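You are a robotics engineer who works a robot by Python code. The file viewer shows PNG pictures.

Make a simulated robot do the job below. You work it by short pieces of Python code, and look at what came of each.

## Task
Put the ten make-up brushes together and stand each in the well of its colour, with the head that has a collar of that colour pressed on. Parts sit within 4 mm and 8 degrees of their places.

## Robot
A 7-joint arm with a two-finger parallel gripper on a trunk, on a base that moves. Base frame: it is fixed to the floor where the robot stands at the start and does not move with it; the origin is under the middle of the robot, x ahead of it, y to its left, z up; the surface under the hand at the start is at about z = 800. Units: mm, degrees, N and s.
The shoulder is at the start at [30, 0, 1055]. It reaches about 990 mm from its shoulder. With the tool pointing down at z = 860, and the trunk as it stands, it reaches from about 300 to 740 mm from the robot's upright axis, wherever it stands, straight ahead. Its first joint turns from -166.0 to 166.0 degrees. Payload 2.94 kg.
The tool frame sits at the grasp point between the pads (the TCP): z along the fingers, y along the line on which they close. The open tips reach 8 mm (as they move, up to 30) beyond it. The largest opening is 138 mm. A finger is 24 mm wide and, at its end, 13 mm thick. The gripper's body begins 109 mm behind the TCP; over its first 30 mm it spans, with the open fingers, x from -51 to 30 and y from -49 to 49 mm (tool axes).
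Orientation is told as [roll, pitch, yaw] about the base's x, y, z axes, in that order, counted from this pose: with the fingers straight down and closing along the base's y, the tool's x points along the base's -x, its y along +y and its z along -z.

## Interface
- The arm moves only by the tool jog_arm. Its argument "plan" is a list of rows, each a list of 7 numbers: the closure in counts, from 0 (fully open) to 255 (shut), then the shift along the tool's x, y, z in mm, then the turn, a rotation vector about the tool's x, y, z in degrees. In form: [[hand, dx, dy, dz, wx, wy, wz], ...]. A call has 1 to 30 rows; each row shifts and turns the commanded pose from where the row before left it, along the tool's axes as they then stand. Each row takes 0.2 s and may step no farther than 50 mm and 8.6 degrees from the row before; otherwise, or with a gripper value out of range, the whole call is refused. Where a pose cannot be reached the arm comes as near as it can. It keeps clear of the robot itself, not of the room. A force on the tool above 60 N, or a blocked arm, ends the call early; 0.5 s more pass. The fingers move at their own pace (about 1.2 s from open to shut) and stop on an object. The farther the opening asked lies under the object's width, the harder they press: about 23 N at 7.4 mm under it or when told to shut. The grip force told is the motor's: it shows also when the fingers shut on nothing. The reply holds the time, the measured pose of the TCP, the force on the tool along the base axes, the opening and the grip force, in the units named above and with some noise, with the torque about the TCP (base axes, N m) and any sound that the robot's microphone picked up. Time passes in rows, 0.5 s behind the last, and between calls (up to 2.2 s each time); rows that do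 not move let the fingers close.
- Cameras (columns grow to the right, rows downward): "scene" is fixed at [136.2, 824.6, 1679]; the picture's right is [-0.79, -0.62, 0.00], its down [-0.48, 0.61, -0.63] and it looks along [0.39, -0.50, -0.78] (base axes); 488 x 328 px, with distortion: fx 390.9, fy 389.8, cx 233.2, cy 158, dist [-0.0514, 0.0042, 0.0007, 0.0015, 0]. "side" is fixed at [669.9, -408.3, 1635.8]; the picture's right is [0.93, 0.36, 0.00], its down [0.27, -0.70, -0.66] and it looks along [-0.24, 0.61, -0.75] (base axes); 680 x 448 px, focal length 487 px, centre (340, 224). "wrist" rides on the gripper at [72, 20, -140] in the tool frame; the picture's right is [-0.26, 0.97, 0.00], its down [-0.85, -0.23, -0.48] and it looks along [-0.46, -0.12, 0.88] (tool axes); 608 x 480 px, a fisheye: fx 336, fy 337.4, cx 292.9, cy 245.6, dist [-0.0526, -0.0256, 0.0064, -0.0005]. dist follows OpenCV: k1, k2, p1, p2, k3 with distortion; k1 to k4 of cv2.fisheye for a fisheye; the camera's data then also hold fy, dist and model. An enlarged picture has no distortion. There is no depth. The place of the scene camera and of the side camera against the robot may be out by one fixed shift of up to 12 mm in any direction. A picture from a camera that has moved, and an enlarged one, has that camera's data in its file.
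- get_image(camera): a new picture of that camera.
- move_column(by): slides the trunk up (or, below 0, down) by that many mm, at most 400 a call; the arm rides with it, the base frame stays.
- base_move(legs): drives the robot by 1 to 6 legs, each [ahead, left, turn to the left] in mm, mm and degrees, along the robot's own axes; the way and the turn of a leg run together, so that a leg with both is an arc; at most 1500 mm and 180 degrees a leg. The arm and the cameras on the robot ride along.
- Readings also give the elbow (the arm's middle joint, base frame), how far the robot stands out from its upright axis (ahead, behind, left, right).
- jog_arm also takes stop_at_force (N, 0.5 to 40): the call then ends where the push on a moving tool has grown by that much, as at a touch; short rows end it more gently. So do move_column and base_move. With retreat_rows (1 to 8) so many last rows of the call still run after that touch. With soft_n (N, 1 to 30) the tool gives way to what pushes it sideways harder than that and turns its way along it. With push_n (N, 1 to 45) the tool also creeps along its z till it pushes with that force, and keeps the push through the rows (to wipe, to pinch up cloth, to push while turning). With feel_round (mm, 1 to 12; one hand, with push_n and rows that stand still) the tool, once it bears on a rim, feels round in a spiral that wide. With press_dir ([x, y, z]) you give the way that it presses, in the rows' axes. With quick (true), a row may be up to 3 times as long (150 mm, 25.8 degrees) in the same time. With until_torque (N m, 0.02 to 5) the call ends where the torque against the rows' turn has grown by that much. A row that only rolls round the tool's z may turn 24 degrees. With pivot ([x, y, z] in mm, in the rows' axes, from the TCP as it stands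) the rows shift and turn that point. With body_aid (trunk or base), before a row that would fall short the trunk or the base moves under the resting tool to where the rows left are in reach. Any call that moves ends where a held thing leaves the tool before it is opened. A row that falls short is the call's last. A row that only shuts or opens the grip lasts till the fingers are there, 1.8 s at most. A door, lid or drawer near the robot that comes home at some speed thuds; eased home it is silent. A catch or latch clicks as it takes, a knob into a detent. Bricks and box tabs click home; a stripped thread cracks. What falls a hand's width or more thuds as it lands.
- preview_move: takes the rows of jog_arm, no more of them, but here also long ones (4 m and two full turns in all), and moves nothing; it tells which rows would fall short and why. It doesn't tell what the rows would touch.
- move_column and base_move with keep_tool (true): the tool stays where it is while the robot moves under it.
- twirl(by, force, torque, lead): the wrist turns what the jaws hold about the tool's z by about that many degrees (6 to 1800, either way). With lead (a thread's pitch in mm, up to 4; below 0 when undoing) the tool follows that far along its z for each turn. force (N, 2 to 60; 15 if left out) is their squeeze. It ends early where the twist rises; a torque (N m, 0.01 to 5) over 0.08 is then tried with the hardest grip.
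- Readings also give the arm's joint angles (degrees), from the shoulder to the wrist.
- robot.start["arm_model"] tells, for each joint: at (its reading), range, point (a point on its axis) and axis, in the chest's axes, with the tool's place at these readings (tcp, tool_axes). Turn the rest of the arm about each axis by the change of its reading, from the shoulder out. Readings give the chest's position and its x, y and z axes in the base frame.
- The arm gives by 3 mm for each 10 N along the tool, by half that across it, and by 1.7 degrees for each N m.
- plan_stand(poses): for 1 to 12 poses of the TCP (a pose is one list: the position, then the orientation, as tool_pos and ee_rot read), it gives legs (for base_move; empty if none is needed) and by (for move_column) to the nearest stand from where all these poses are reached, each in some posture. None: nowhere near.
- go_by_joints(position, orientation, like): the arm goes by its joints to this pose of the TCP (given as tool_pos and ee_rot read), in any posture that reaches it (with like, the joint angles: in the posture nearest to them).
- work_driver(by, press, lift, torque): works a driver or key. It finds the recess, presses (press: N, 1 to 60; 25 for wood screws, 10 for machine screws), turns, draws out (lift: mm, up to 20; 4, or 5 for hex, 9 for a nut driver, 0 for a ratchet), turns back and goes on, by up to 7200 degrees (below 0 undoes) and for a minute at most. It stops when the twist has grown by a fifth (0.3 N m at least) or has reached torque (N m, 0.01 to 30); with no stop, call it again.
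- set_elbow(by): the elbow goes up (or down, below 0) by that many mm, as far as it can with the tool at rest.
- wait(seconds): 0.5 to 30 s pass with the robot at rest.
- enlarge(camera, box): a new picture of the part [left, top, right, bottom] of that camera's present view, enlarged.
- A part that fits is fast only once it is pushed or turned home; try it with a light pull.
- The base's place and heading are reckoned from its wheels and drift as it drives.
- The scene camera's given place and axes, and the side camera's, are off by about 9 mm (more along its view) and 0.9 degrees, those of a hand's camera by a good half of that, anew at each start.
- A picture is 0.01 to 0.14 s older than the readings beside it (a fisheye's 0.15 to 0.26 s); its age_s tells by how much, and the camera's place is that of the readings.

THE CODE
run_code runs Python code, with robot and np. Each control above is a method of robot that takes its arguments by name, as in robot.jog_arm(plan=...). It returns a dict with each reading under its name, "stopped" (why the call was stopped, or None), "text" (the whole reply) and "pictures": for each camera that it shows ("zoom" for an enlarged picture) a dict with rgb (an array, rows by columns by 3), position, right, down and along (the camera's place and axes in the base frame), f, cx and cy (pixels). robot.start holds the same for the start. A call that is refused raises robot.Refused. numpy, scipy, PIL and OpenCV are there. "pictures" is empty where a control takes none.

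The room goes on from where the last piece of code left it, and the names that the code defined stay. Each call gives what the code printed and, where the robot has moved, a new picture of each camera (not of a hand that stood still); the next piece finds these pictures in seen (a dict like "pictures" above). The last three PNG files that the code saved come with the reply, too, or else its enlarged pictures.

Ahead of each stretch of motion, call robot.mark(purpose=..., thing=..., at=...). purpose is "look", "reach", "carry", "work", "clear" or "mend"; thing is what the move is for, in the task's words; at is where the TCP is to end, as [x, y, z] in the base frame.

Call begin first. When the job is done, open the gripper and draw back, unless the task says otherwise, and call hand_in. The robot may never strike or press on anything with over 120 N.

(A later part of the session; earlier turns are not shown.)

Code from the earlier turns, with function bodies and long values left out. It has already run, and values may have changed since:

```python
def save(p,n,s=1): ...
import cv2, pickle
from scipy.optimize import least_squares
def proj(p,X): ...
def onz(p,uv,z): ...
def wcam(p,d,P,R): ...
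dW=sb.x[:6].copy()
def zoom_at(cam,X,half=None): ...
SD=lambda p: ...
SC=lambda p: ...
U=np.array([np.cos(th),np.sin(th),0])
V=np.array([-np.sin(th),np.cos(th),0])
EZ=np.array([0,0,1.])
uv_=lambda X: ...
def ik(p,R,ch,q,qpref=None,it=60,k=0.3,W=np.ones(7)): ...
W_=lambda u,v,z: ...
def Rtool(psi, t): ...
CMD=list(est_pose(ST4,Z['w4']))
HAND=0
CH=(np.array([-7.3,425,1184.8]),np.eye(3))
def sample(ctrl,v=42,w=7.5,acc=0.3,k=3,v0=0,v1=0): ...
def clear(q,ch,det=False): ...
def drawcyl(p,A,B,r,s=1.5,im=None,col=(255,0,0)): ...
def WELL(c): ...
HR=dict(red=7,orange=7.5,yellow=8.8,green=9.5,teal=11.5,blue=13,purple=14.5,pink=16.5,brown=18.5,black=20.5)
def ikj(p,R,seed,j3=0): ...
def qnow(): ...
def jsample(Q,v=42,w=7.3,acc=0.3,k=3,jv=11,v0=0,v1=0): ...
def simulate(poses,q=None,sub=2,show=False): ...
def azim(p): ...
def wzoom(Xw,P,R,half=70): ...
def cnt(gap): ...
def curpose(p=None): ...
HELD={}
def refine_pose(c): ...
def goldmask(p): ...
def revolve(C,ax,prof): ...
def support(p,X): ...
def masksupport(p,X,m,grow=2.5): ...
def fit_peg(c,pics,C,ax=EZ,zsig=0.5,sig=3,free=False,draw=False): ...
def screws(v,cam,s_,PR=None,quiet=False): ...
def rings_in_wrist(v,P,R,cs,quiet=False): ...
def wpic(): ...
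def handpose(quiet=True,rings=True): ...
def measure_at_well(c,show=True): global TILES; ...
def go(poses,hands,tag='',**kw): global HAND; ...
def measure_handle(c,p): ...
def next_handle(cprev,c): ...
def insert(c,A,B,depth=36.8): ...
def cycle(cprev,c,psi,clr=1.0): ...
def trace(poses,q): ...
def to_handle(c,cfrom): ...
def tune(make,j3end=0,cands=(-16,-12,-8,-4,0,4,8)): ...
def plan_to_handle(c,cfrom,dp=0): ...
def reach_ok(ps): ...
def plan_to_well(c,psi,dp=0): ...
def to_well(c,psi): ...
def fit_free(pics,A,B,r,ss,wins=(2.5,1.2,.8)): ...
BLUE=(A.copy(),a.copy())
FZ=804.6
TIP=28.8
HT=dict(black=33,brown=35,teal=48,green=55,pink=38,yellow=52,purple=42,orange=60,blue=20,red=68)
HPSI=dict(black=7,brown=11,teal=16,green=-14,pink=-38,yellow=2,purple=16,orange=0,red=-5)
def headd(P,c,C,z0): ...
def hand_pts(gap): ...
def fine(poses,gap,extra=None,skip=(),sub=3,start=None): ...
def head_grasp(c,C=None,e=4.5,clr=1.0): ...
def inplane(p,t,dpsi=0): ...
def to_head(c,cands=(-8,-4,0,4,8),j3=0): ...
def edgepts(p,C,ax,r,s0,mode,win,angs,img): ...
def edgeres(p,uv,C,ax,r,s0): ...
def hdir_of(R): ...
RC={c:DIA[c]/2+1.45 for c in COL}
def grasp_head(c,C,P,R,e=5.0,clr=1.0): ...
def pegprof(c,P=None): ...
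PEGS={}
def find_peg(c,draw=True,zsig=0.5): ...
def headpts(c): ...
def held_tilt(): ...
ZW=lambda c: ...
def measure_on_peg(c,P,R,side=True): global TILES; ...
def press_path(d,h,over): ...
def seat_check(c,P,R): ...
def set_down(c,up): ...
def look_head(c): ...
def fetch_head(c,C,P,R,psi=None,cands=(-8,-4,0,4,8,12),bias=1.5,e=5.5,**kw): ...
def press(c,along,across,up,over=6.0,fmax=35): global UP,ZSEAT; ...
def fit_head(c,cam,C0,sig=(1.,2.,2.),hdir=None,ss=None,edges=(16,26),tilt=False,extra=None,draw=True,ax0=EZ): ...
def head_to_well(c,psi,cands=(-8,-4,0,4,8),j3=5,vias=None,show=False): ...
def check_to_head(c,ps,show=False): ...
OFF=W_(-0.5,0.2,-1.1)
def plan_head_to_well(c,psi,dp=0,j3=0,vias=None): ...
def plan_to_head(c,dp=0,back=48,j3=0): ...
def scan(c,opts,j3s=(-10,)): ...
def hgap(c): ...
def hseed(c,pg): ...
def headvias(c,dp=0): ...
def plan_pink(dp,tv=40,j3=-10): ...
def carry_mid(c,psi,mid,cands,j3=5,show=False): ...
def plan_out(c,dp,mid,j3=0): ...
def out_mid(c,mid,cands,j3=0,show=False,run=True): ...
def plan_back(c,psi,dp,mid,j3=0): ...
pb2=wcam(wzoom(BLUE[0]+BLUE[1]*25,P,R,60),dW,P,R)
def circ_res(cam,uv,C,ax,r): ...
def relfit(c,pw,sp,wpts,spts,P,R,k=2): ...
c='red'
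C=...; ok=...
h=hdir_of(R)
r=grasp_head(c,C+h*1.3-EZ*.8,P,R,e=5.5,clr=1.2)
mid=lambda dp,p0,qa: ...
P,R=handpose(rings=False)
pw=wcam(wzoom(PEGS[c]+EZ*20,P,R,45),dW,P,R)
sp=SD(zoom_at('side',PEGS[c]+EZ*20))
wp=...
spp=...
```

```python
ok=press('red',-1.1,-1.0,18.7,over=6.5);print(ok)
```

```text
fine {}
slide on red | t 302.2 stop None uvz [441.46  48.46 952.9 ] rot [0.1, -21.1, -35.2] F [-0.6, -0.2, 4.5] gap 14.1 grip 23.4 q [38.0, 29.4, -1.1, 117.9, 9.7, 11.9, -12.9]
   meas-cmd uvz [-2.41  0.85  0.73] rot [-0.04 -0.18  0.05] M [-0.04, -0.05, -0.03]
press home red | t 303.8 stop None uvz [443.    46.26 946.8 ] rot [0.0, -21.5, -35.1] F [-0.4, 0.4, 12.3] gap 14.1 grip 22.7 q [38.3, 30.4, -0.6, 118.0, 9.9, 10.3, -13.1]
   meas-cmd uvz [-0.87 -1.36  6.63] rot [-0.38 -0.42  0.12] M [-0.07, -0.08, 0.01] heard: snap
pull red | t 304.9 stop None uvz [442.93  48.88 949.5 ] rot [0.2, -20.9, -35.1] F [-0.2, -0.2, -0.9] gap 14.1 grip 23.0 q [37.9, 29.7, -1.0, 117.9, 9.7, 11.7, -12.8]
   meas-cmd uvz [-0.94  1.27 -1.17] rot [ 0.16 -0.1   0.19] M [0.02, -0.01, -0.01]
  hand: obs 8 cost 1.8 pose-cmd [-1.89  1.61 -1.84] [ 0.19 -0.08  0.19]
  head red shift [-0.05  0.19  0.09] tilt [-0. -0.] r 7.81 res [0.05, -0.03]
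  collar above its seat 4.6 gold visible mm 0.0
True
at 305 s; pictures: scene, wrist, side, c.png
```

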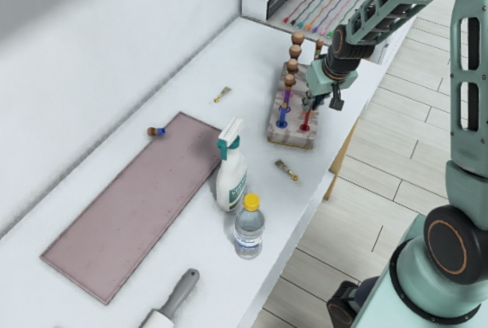

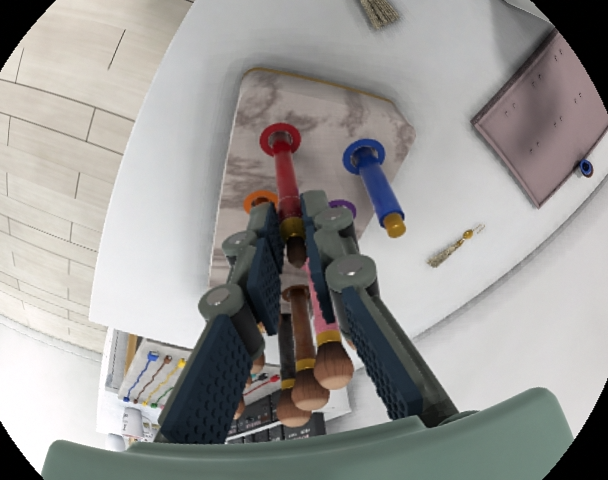

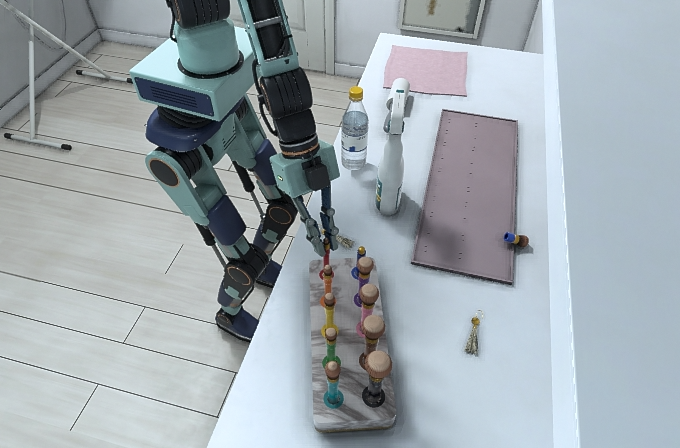

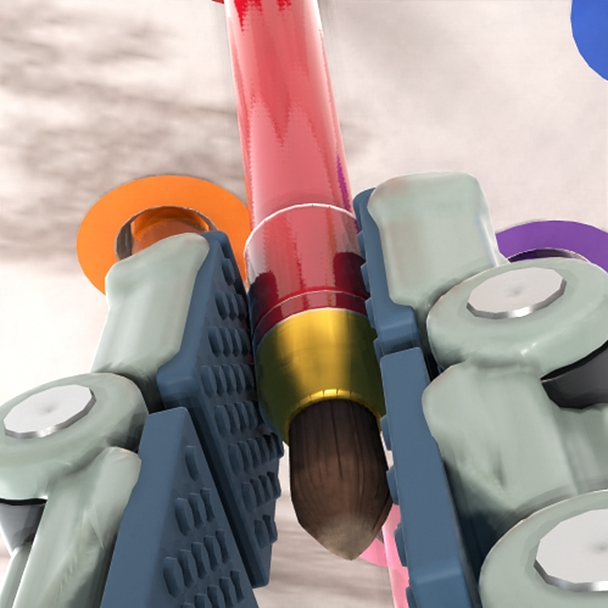

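```python
set_down('red',3.6)
S_,a_=BLUE
sp=SD(zoom_at('side',S_+a_*25));sc=SC(zoom_at('scene',S_+a_*25))
def drawhead(cam,S_,a_,s=1.5,c='blue'):
    im=drawcyl(cam,S_,S_+a_*16,RC[c],s);im=drawcyl(cam,S_+a_*26,S_+a_*26.01,RC[c],s,im);return drawcyl(cam,S_+a_*ZW(c),S_+a_*(ZW(c)+.01),HR[c],s,im,col=(0,255,0))
save(drawhead(sp,S_,a_,2),'a.png');save(drawhead(sc,S_,a_,2),'b.png');save(drawhead(pb2,S_,a_),'c.png')
```

```text
release red | t 305.9 stop None uvz [441.85  49.93 945.9 ] rot [0.2, -20.9, -35.1] F [-0.9, 0.2, 0.4] gap 25.4 grip 0.1 q [38.2, 30.2, -0.8, 117.9, 9.8, 11.2, -13.0]
   meas-cmd uvz [-2.02  2.31 -1.17] rot [ 0.16 -0.1   0.19] M [0.04, 0.01, -0.01]
at 306 s; pictures: scene, wrist, side, a.png, b.png, c.png
```

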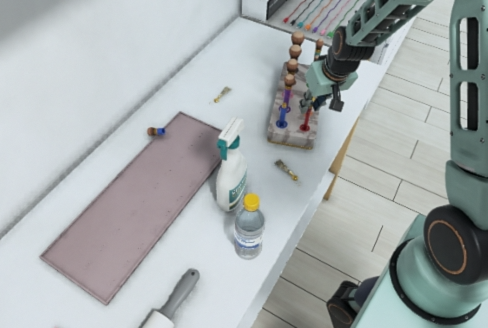

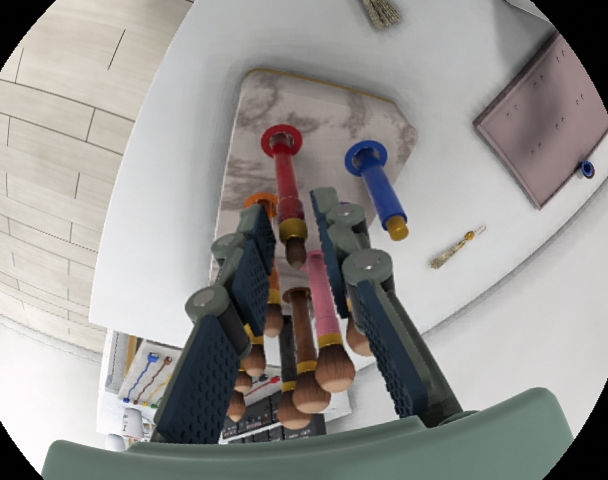

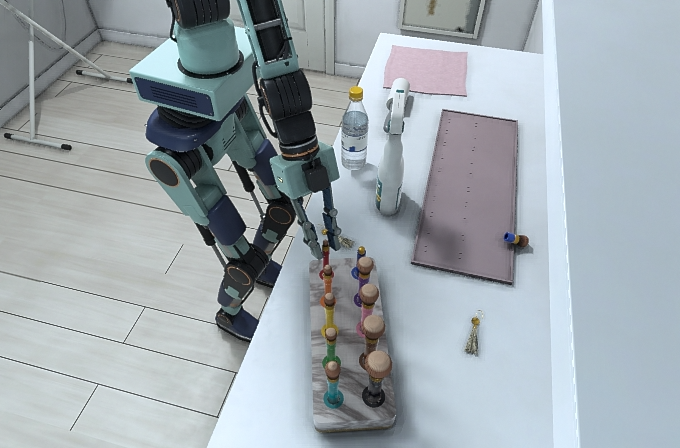

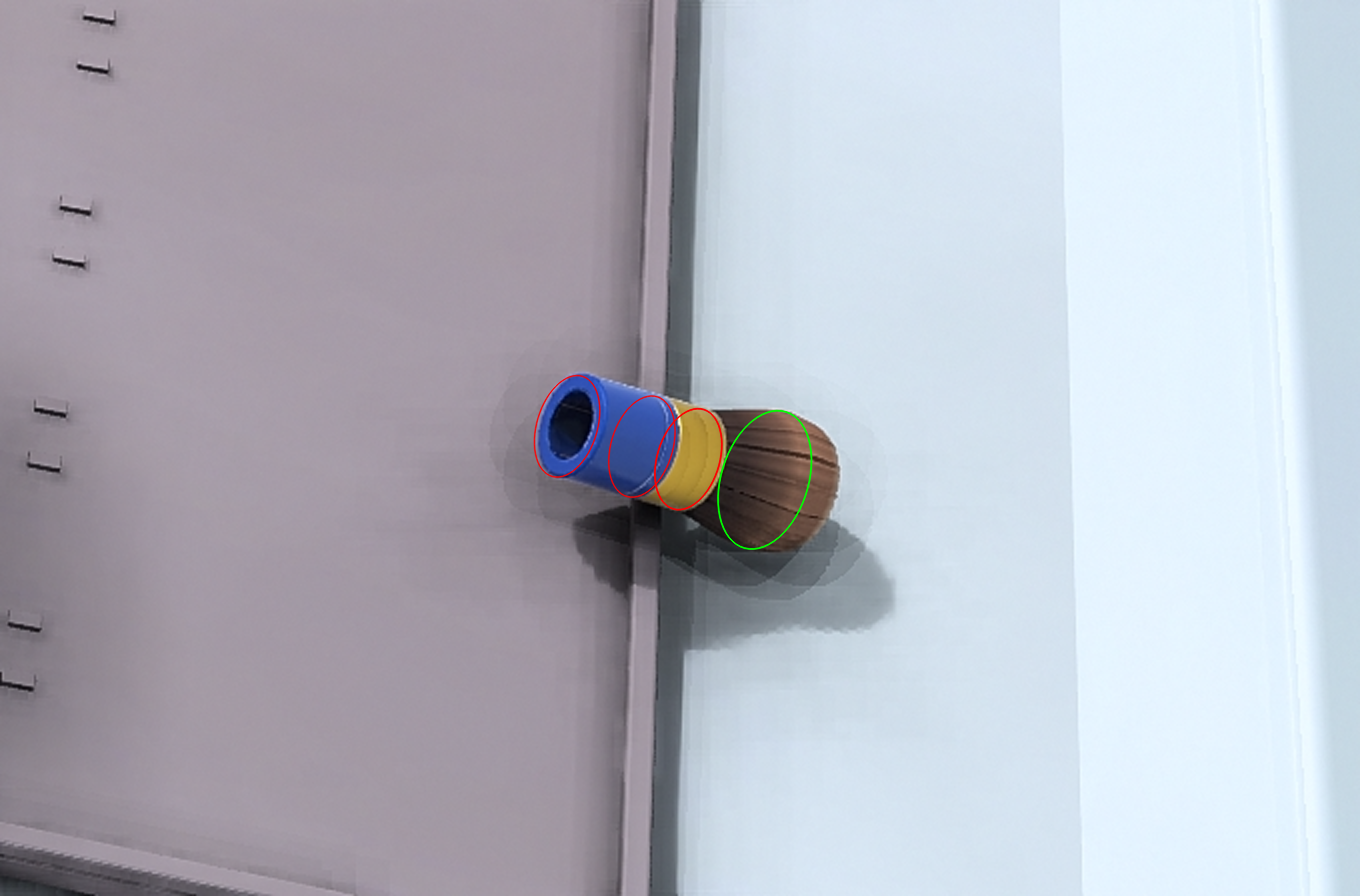

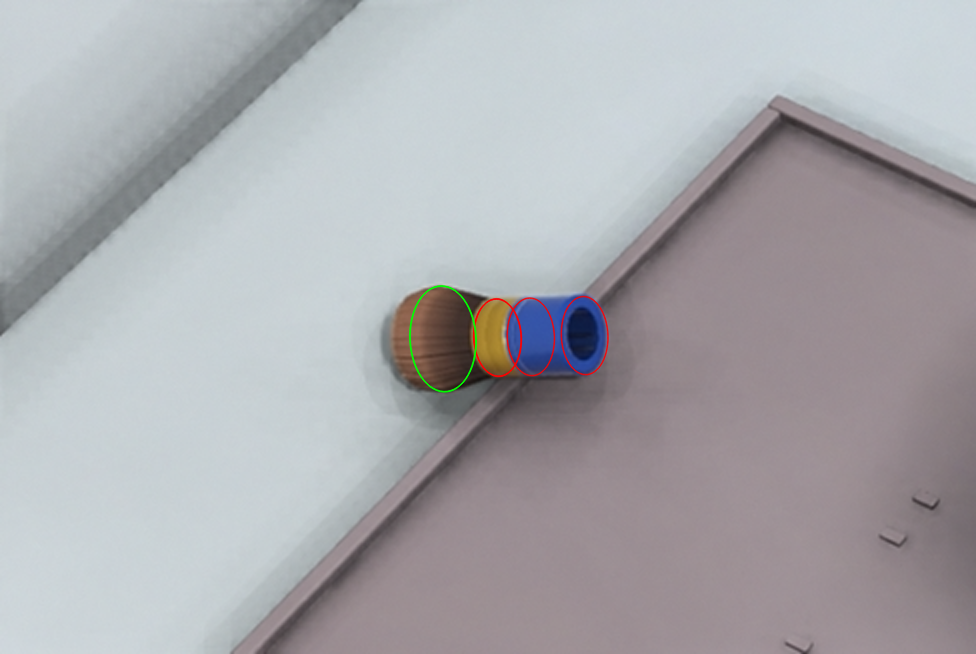

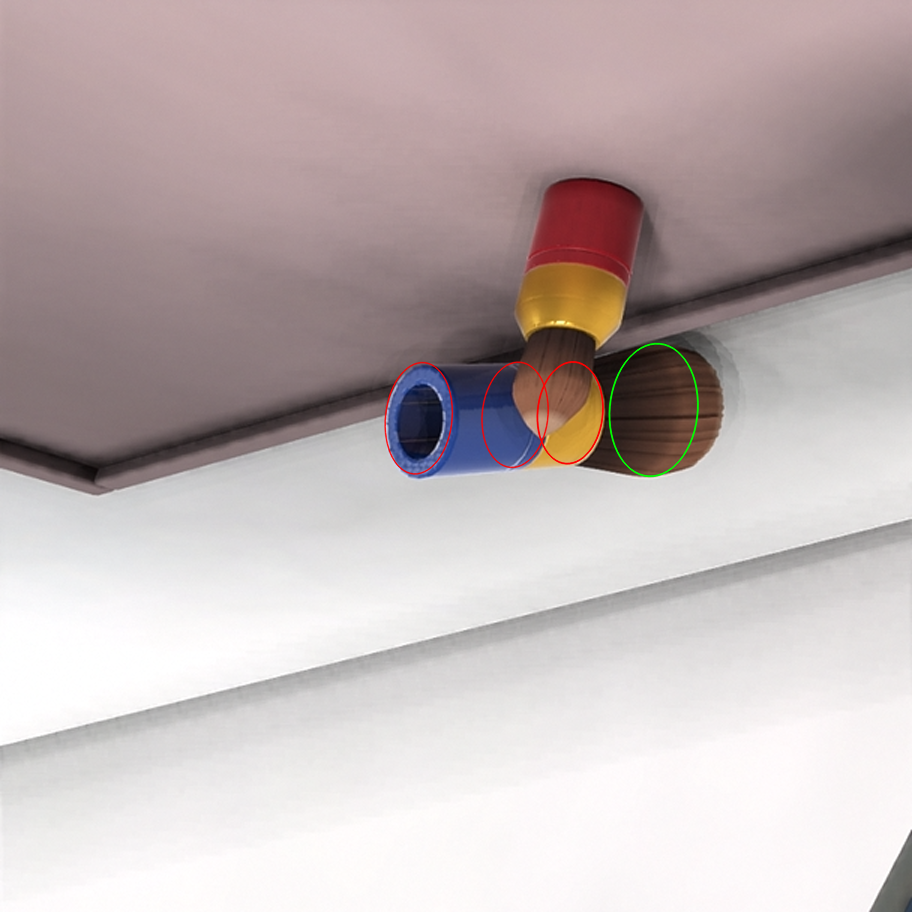

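```python
print(robot.start['arm_model'].keys() if hasattr(robot.start['arm_model'],'keys') else '')
try: print([j['range'] for j in robot.start['arm_model']['joints']])
except Exception as e: print(robot.start['arm_model'])
S_,a_=BLUE;psiB=np.degrees(np.arctan2(a_@V,a_@U));pitchB=np.degrees(np.arcsin(a_[2]));print(psiB,pitchB)
def gpose(S,a,t,s,e):
    psi=np.degrees(np.arctan2(a@V,a@U));R=Rtool(psi,t);return S+a*s-(TIP-e)*R[:,2],R
for t in(66,70,74,78,82):
    pg,Rg=gpose(S_,a_,t,13,4)
    for j3 in(0,15):
        try: q=ikj(pg,Rg,[5,65,0,60,0,30,-20],j3);print(t,q.round(),{k:int(v) for k,v in clear(q,CH,True).items()})
        except AssertionError as e: print(t,'x')
```

```text
dict_keys(['at', 'range', 'point', 'axis', 'slides', 'tcp', 'tool_axes'])
{'at': [-6.77, 9.75, 1.32, 96.03, -0.22, 74.21, 8.13], 'range': [[-164.0, 164.0], [-84.0, 118.0], [-147.0, 147.0], [2.0, 147.0], [-164.0, 164.0], [-115.0, 115.0], [-172.0, 172.0]], 'point': [[30.0, 0.0, -140.0], [30.0, 0.0, 0.0], [48.2, 2.2, 106.4], [123.9, 11.9, 349.0], [239.8, 28.4, 351.5], [466.6, 60.8, 286.8], [466.6, 60.8, 216.8]], 'axis': [[0.0, 0.0, -1.0], [-0.118, 0.993, 0.0], [0.1682, 0.02, 0.9856], [-0.1405, 0.9901, 0.0039], [0.9526, 0.1362, -0.2719], [-0.1415, 0.9899, 0.0003], [0.0001, 0.0003, -1.0]], 'slides': [False, False, False, False, False, False, False], 'tcp': [466.6, 60.9, 14.8], 'tool_axes': [[-1.0, -0.0001, -0.0001], [-0.0001, 1.0, 0.0003], [0.0001, 0.0003, -1.0]]}
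13.525486121643132 -20.024752516537767
66 [ 11.  69.   0.  59.  23.  33. -48.] {'spray': 48, 'water': 191, 'wall': 107, 'shelf': 132}
66 [ 18.  70.  15.  59.  -1.  32. -35.] {'spray': 49, 'water': 198, 'wall': 107, 'shelf': 137}
70 [ 10.  71.   0.  53.  16.  40. -41.] {'spray': 54, 'water': 187, 'wall': 107, 'shelf': 134}
70 [ 16.  72.  15.  53.  -5.  39. -31.] {'spray': 53, 'water': 194, 'wall': 107, 'shelf': 136}
74 [  9.  74.   0.  45.  11.  47. -36.] {'spray': 54, 'water': 177, 'wall': 106, 'shelf': 132}
74 [ 15.  75.  15.  45.  -8.  47. -28.] {'spray': 53, 'water': 183, 'wall': 106, 'shelf': 137}
78 [  8.  79.   0.  34.   7.  56. -32.] {'spray': 46, 'water': 156, 'wall': 98, 'shelf': 141}
78 [ 12.  80.  15.  34. -10.  57. -27.] {'spray': 45, 'water': 161, 'wall': 98, 'shelf': 143}
82 x
82 x
at 306 s; pictures: none, as the robot has not moved
```

```python
t1=72;pg1,Rg1=gpose(S_,a_,t1,13,4);q1=ikj(pg1,Rg1,[5,65,0,60,0,30,-20],8)
def lay(u,v,psi,z0=FZ):
    h=np.cos(np.radians(psi))*U+np.sin(np.radians(psi))*V;a=h*np.cos(np.radians(4.6))+EZ*np.sin(np.radians(4.6));return W_(u,v,z0+9.42)-h*13,a
out=[]
tl=t1+pitchB-4.6
for t2 in(112,):
  tp=t2+4.6-90;Rw=Rtool(-42,tp);pw_=PEGS['blue']+EZ*35-24*Rw[:,2];qw=ikj(pw_,Rw,inplane(pw_,tp),5)
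  for u in(560,600,640,680):
    for v in(100,180,230,280,340,420,500):
      if u<630 and v>110: continue
      for psi in(-110,-90,-70,-50,-30,-10,10):
        S,a=lay(u,v,psi,FZ if v>140 else 800)
        p2,R2=gpose(S,a,tl,13,4);p3,R3=gpose(S,a,t2,13,4)
        try:
            qa=ik(p2,R2,CH,inplane(p2,60));assert qa[1]<.5;qa=ikj(p2,R2,qa[0],np.clip(qa[0][2],-25,25))
            qb=qa
            for t in np.linspace(tl,t2,8)[1:]:
                qb,e=ik(*gpose(S,a,t,13,4),CH,qb,it=25);assert e<.5
        except AssertionError: continue
        cl=min(clear(qa,CH),clear(qb,CH))
        if cl<35 or qb[3]<35 or abs(qb[5])>108: continue
        w=np.array([2,2,1.5,1.5,.6,.6,.4]);cost=sum(np.linalg.norm((x-y)*w) for x,y in((q1,qa),(qa,qb),(qb,qw)))
        out.append((round(cost),u,v,psi,int(cl),qa.round().astype(int).tolist(),qb.round().astype(int).tolist()))
out.sort();print(qw.round());[print(o) for o in out[:25]];print('tray only');[print(o) for o in [o for o in out if o[2]>140][:12]];0
```

```text
[ 35.  42.   5. 138.   6. -64.  -4.]
(360, 640, 230, -110, 38, [-19, 77, -25, 59, -16, 64, 122], [31, 64, 15, 73, 11, 48, 71])
(369, 680, 280, -110, 54, [-20, 85, -25, 39, -13, 77, 121], [23, 65, 12, 69, 15, 49, 75])
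(395, 680, 340, -90, 46, [-32, 75, -25, 65, -20, 56, 119], [18, 68, 16, 63, 7, 57, 67])
(395, 680, 420, -90, 44, [-37, 78, -25, 57, -17, 64, 121], [11, 65, 14, 70, 11, 51, 71])
(401, 680, 280, -90, 63, [-27, 73, -25, 68, -23, 51, 117], [23, 72, 17, 55, 5, 63, 64])
(407, 680, 500, -90, 47, [-41, 83, -25, 44, -13, 75, 122], [3, 64, 12, 73, 15, 47, 75])
(413, 680, 230, -90, 42, [-22, 73, -25, 69, -25, 48, 115], [26, 77, 17, 45, 3, 69, 61])
(441, 680, 500, -70, 55, [-48, 72, -25, 71, -23, 50, 118], [3, 70, 17, 60, 5, 60, 64])
(444, 640, 500, -70, 45, [-52, 69, -25, 81, -26, 46, 123], [7, 65, 20, 73, 2, 53, 65])
(449, 680, 420, -70, 49, [-43, 69, -25, 80, -30, 41, 119], [12, 72, 21, 56, -1, 64, 60])
(453, 640, 420, -70, 41, [-46, 66, -25, 90, -33, 37, 125], [16, 67, 24, 71, -4, 57, 61])
(466, 680, 340, -70, 41, [-36, 67, -25, 85, -36, 34, 120], [18, 76, 24, 49, -6, 70, 56])
(481, 560, 100, -10, 95, [50, 55, 14, 116, -35, -28, -7], [30, 80, 23, 40, -30, 85, -10])
(490, 680, 280, -70, 36, [-31, 66, -26, 88, -40, 29, 119], [22, 81, 26, 38, -9, 78, 52])
(504, 560, 100, 10, 82, [81, 72, 47, 106, -33, 3, -50], [25, 75, 13, 50, -27, 77, -26])
(521, 680, 500, -50, 45, [-52, 66, -27, 90, -41, 29, 121], [3, 78, 26, 45, -9, 74, 53])
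(523, 640, 500, -50, 52, [-60, 65, -32, 98, -37, 24, 123], [6, 71, 26, 62, -9, 65, 54])
(541, 640, 420, -50, 52, [-62, 70, -45, 105, -7, 10, 94], [7, 70, 14, 60, 2, 67, 41])
(541, 640, 500, -30, 75, [-53, 59, -25, 111, 70, -18, -6], [-27, 80, -45, 52, 55, 86, 11])
(552, 680, 420, -50, 41, [-53, 68, -38, 97, -29, 15, 110], [8, 79, 22, 42, -7, 77, 46])
tray only
(360, 640, 230, -110, 38, [-19, 77, -25, 59, -16, 64, 122], [31, 64, 15, 73, 11, 48, 71])
(369, 680, 280, -110, 54, [-20, 85, -25, 39, -13, 77, 121], [23, 65, 12, 69, 15, 49, 75])
(395, 680, 340, -90, 46, [-32, 75, -25, 65, -20, 56, 119], [18, 68, 16, 63, 7, 57, 67])
(395, 680, 420, -90, 44, [-37, 78, -25, 57, -17, 64, 121], [11, 65, 14, 70, 11, 51, 71])
(401, 680, 280, -90, 63, [-27, 73, -25, 68, -23, 51, 117], [23, 72, 17, 55, 5, 63, 64])
(407, 680, 500, -90, 47, [-41, 83, -25, 44, -13, 75, 122], [3, 64, 12, 73, 15, 47, 75])
(413, 680, 230, -90, 42, [-22, 73, -25, 69, -25, 48, 115], [26, 77, 17, 45, 3, 69, 61])
(441, 680, 500, -70, 55, [-48, 72, -25, 71, -23, 50, 118], [3, 70, 17, 60, 5, 60, 64])
(444, 640, 500, -70, 45, [-52, 69, -25, 81, -26, 46, 123], [7, 65, 20, 73, 2, 53, 65])
(449, 680, 420, -70, 49, [-43, 69, -25, 80, -30, 41, 119], [12, 72, 21, 56, -1, 64, 60])
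(453, 640, 420, -70, 41, [-46, 66, -25, 90, -33, 37, 125], [16, 67, 24, 71, -4, 57, 61])
(466, 680, 340, -70, 41, [-36, 67, -25, 85, -36, 34, 120], [18, 76, 24, 49, -6, 70, 56])
at 306 s; pictures: none, as the robot has not moved
```

```python
for uv in[(50,408),(45,462),(75,205),(70,258),(25,620),(100,16)]: print(uv_(onz(sp,(np.array(uv)+.5)/2-.5,FZ+1.5)).round(1))
s2=SD(zoom_at('side',W_(690,250,FZ)));im=cv2.resize(s2['rgb'],None,fx=2,fy=2,interpolation=cv2.INTER_CUBIC)
for u in range(620,780,20):
    for v in range(180,360,20):
        x,y=(proj(s2,W_(u,v,FZ))[0]+.5)*2-.5;cv2.circle(im,(int(x),int(y)),2,(255,0,0),-1)
        if u%40==20 and v%40==20: cv2.putText(im,f'{u},{v}',(int(x)+3,int(y)-3),0,.45,(0,0,0),1)
save(im,'a.png')
```

```text
[705.4 246.8 806.1]
[705.6 233.4 806.1]
[705.7 299.  806.1]
[705.9 285.2 806.1]
[705.2 195.4 806.1]
[706.3 350.8 806.1]
at 306 s; pictures: a.png
```

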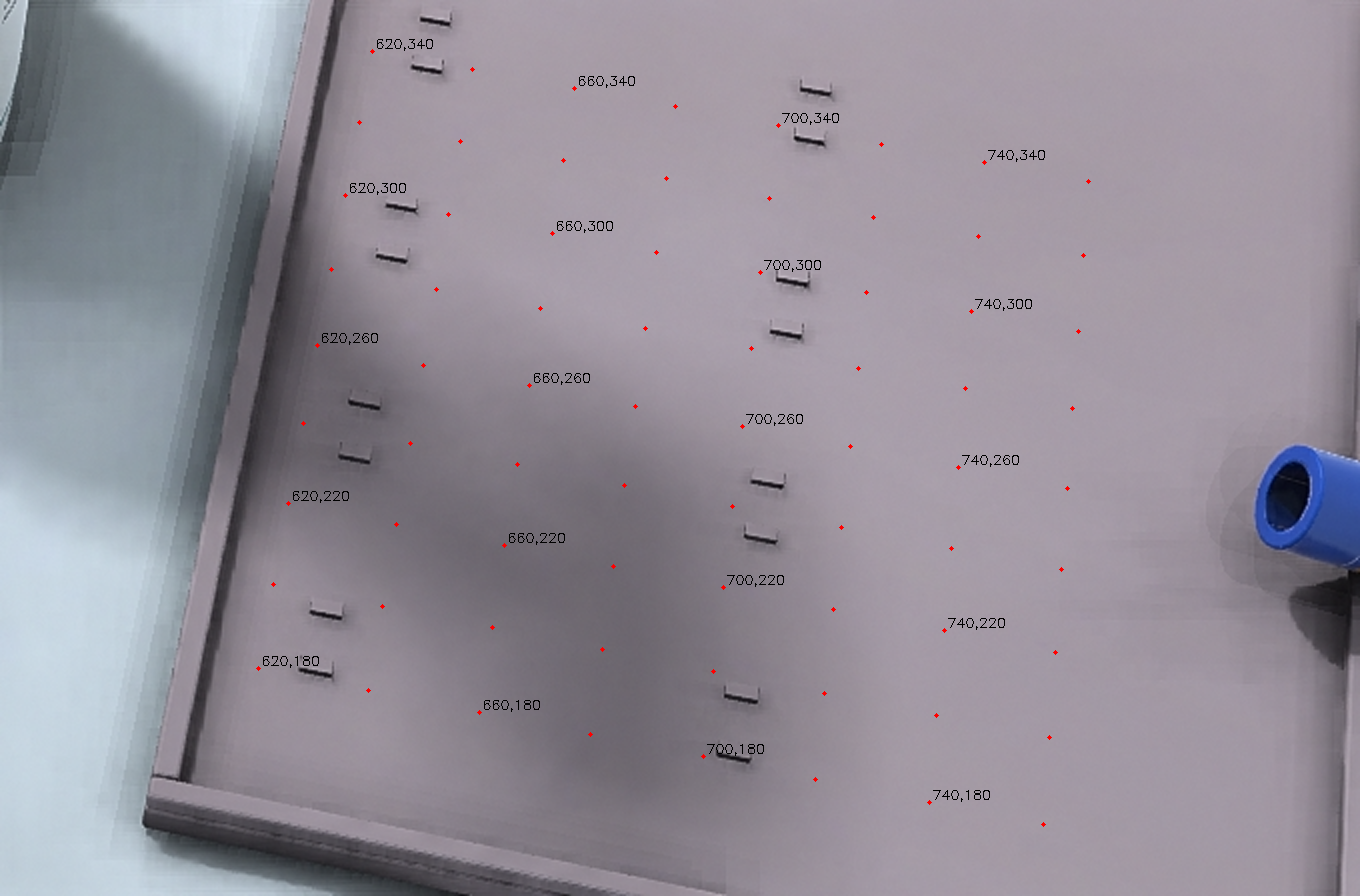

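```python
c='blue';t1=72;SG,EG=15.5,2.6
pg1,Rg1=gpose(S_,a_,t1,SG,EG);pre=pg1-OFF-34*Rg1[:,2]
def plan_b1(dp):
    qa=qnow();p0,R0_=CMD;z0=R0_[:,2];qp=ikj(pre,Rg1,[5,65,0,60,0,30,-20],8)
    q1=ik(p0-z0*35,R0_,CH,qa)[0];q2=ik(p0-z0*75+EZ*5,R0_,CH,q1)[0]
    Q=[qa,q1,q2,inplane(W_(570,90,1020),69,8+dp),ikj(W_(735,185,985),Rtool(psiB-10,70),qp,6),ikj(pre-Rg1[:,2]*40,Rg1,qp,8),qp]
    return jsample(Q,v=47,w=8,jv=13)
ps=tune(plan_b1,j3end=8,cands=(-4,0,4,8));o=simulate(ps,show=True);d1=fine(ps[:6],25.4);d2=fine(ps[6:],31,start=ps[5]);d3=fine([(pg1-OFF,Rg1)],31,start=ps[-1],sub=8);o2=simulate([(pg1-OFF,Rg1)],q=o[2][-1])
# the rest of the mend, for reach and clearance
Sl,al=lay(668,268,-95);tl=t1+pitchB-4.6;t2=113
p2,R2=gpose(Sl,al,tl,SG,EG);qa=ikj(p2,R2,[-27,73,-25,68,-23,51,117],-20);print(qa.round(),{k:int(v) for k,v in clear(qa,CH,True).items()})
rot=[gpose(Sl,al,t,13.6,4) for t in np.linspace(tl,t2,12)];simulate(rot,q=qa,show=True)
if o[0]>35 and o2[0]>35 and min(d1.values())>3 and min(d2.values())>4.5 and reach_ok(ps+[(pg1-OFF,Rg1)]):
    robot.mark(purpose='mend',thing='blue head',at=pg1.round().tolist())
    go(ps,[HAND]*6+[cnt(31)]*(len(ps)-6),'pre blue');P,R=handpose(rings=False);pw=wcam(wzoom(S_+a_*18,P,R,60),dW,P,R);save(drawhead(pw,S_,a_),'a.png')
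```

```text
tuned 0 rows 15
    [442.  49. 955.] [ 37.  29.  -2. 118.  10.  12. -12.]
    [438.  54. 974.] [ 37.  26.  -2. 119.   9.  15. -12.]
    [ 443.   62. 1005.] [ 35.  22.  -3. 118.   8.  19. -12.]
    [ 482.   68. 1019.] [ 33.  23.  -2. 113.   7.  23. -13.]
    [ 526.   77. 1020.] [ 32.  27.   0. 107.   6.  26. -14.]
    [ 568.   89. 1018.] [ 30.  31.   2. 100.   5.  29. -16.]
    [ 610.  105. 1013.] [ 29.  35.   4.  94.   4.  31. -18.]
    [ 649.  124. 1006.] [ 27.  39.   6.  88.   3.  34. -21.]
    [685. 147. 995.] [ 25.  44.   8.  81.   2.  37. -23.]
    [718. 172. 981.] [ 23.  49.  10.  74.   1.  39. -26.]
    [746. 200. 960.] [ 20.  54.  11.  68.  -0.  41. -28.]
    [769. 225. 933.] [ 18.  59.  12.  62.  -1.  43. -30.]
    [782. 240. 906.] [ 16.  64.  12.  58.  -2.  43. -31.]
    [788. 246. 887.] [ 15.  67.  12.  55.  -2.  43. -31.]
    [791. 247. 879.] [ 15.  68.  12.  54.  -2.  43. -31.]
  sim {'spray': 80, 'water': 213, 'wall': 114, 'shelf': 64} err 0.0 end [ 15.  68.  12.  54.  -2.  43. -31.] j3 -3.0 12.0
  fine {'w_red': 3.6}
  fine {'l_blue': 18.6}
  fine {'table': 14.7, 'tray': 10.1, 'rim': 7.0, 'l_blue': 5.7}
  sim {'spray': 54, 'water': 187, 'wall': 104, 'shelf': 121} err 0.0 end [ 14.  73.  12.  48.  -2.  43. -31.] j3 12.0 12.0
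[-23.  73. -20.  67. -28.  55. 121.] {'spray': 63, 'water': 125, 'wall': 187, 'shelf': 158}
    [669. 284. 833.] [-23.  73. -20.  67. -28.  55. 121.]
    [669. 282. 835.] [-19.  69. -17.  69. -26.  52. 118.]
    [669. 280. 836.] [-15.  66. -14.  71. -24.  49. 113.]
    [669. 278. 838.] [-11.  64. -10.  73. -21.  47. 109.]
    [669. 275. 839.] [ -5.  62.  -6.  73. -18.  46. 104.]
    [668. 273. 839.] [ -0.  61.  -2.  73. -16.  46.  98.]
    [668. 270. 840.] [  5.  61.   2.  73. -12.  46.  92.]
    [668. 268. 840.] [11. 62.  7. 72. -9. 47. 87.]
    [668. 265. 840.] [16. 63. 11. 70. -6. 49. 81.]
    [668. 263. 839.] [21. 65. 15. 67. -4. 52. 76.]
    [667. 260. 839.] [25. 68. 18. 64. -1. 55. 72.]
    [667. 258. 838.] [28. 71. 21. 60.  1. 59. 68.]
  sim {'spray': 47, 'water': 124, 'wall': 187, 'shelf': 122} err 0.0 end [28. 71. 21. 60.  1. 59. 68.] j3 -20.0 21.0
pre blue | t 309.4 stop None uvz [790.26 249.53 878.8 ] rot [0.2, -18.0, 20.8] F [-0.3, 0.0, 0.3] gap 31.6 grip 0.1 q [15.2, 68.0, 12.3, 54.3, -2.2, 43.1, -31.4]
   meas-cmd uvz [-0.36  2.59 -0.54] rot [0.18 0.04 0.24] M [-0.07, -0.02, 0.03]
  hand: obs 8 cost 1.4 pose-cmd [-1.03  1.9  -1.74] [ 0.22 -0.    0.09]
at 309 s; pictures: scene, wrist, side, a.png
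```

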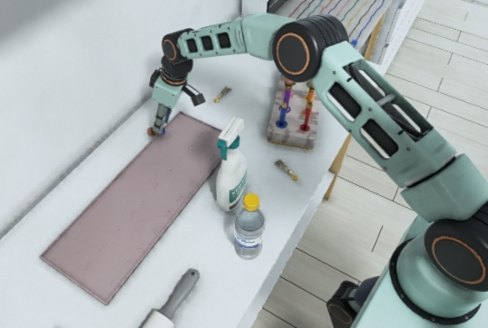

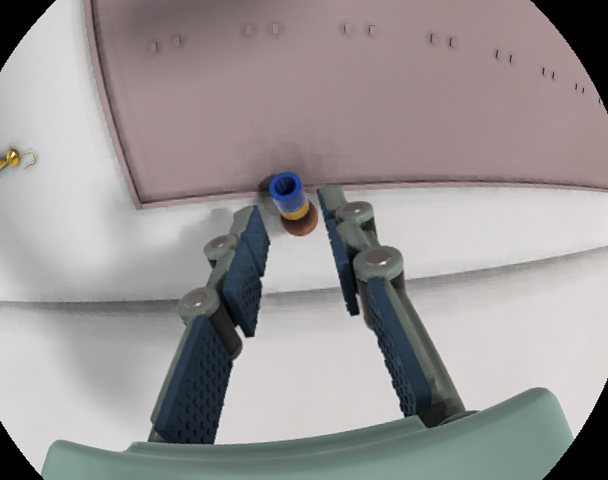

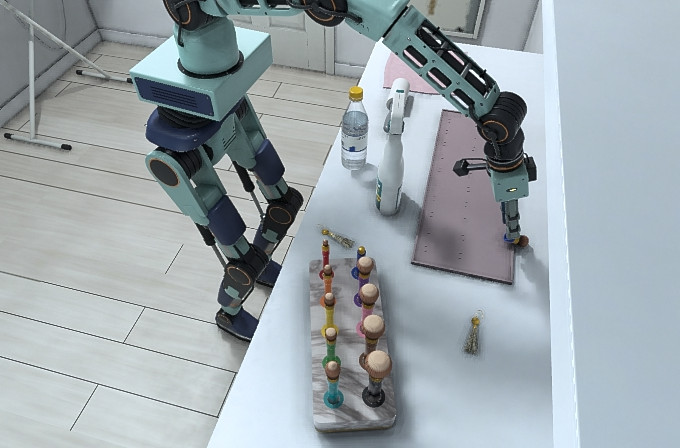

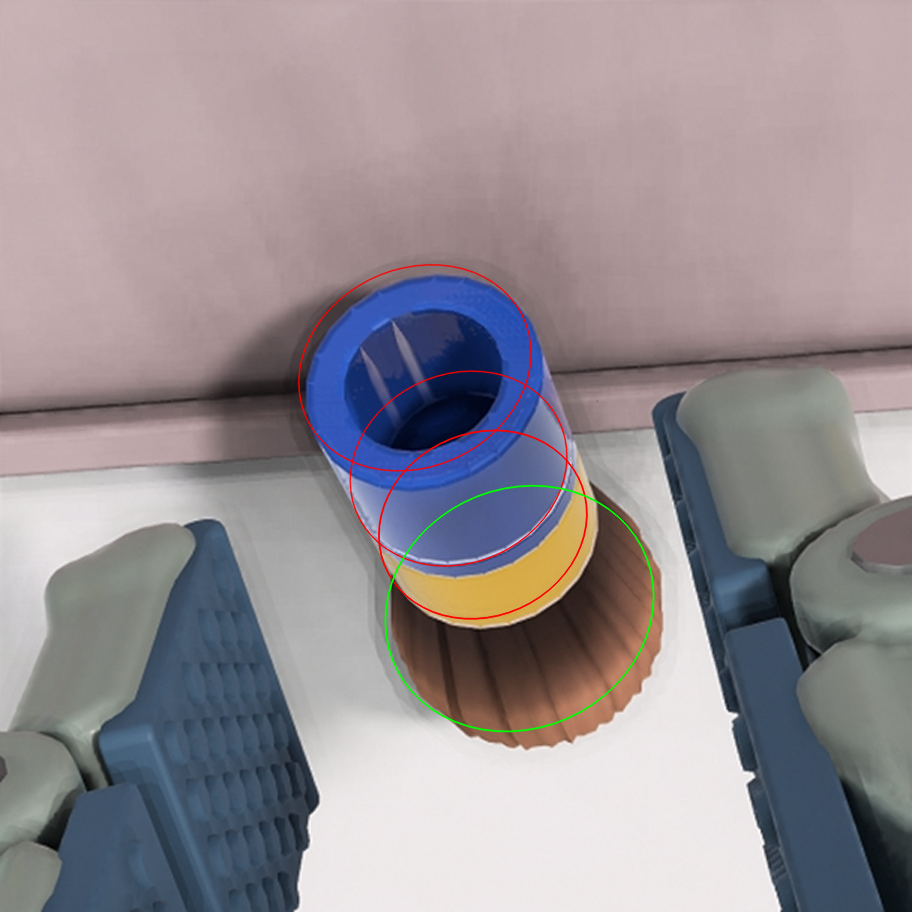

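```python
def fit_lying(cam,pts,S0_,a0,k=1.5,sp=1.5,sa=2.,c='blue'):
    e1=np.cross(EZ,a0);e1/=np.linalg.norm(e1);e2=np.cross(a0,e1)
    def un(x): a=a0+(e1*x[3]+e2*x[4])/57.3;return S0_+x[0]*a0+x[1]*e1+x[2]*e2,a/np.linalg.norm(a)
    def f(x):
        S,a=un(x);return np.concatenate([circ_res(cam,(np.array(uv,float)+.5)/k-.5,S+a*s,a,RC[c]+x[5])/.15 for s,uv in pts.items()]+[x[:3]/sp,x[3:5]/sa,[x[5]/.1]])
    s=least_squares(f,np.zeros(6),loss='soft_l1');print('x (axis,left,up,yaw,pitch,r)',s.x,'res',s.fun[:-6].round(1));return un(s.x)
pts={0:[(307,400),(320,347),(365,298),(430,275),(490,285),(530,320),(543,370),(520,435),(465,480),(410,491),(350,478),(318,443)],16:[(400,568),(440,577),(490,568),(540,538),(570,495)],26:[(420,610),(480,629),(540,613),(585,565)]}
S1,a1=fit_lying(pw,pts,S_,a_);save(drawhead(pw,S1,a1),'a.png');print(uv_(S1),np.degrees(np.arctan2(a1@V,a1@U)),np.degrees(np.arcsin(a1[2])))
assert np.linalg.norm(S1-S_)<3.5
pg,Rg=gpose(S1,a1,t1,SG,EG);pc=CMD[0]+(pg-P)
ps=sample([tuple(CMD),(pc-Rg[:,2]*18,Rg),(pc,Rg)],v=20,w=5,acc=0.3)
r=go(ps+[ps[-1]]*2,[HAND]*(len(ps)+1)+[255],'grasp blue')
HELD.update(c='blue',ax=Rg.T@a1,base=Rg.T@(S1-pg));LYING=None
P,R=handpose(rings=False);Sh,ah=P+R@HELD['base'],R@HELD['ax'];pw=wcam(wzoom(Sh+ah*18,P,R,60),dW,P,R);save(drawhead(pw,Sh,ah),'b.png');sp=SD(zoom_at('side',Sh+ah*25));save(drawhead(sp,Sh,ah,2),'c.png')
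```

```text
x (axis,left,up,yaw,pitch,r) [-0.23  0.57  1.84 -0.12 -1.91  0.13] res [-0.6 -0.7 -0.2  0.6  0.9  0.7 -0.1 -0.1  0.7  0.3  1.6  0.2  1.5 -0.6 -3.1 -3.  -1.3 -0.2  0.6  1.   0.4]
[794.31 248.74 828.1 ] 13.399226889248055 -21.936395080969255
grasp blue | t 311.3 stop None uvz [800.81 250.14 847.6 ] rot [0.2, -17.8, 20.2] F [0.4, 0.4, 0.2] gap 19.6 grip 22.2 q [14.0, 73.3, 11.8, 48.2, -2.3, 43.7, -30.9]
   meas-cmd uvz [-0.64  1.85 -1.37] rot [ 0.14  0.24 -0.23] M [-0.01, 0.01, 0.04]
  hand: obs 8 cost 1.6 pose-cmd [-1.07  1.81 -1.77] [ 0.2   0.15 -0.28]
at 311 s; pictures: scene, wrist, side, a.png, b.png, c.png
```

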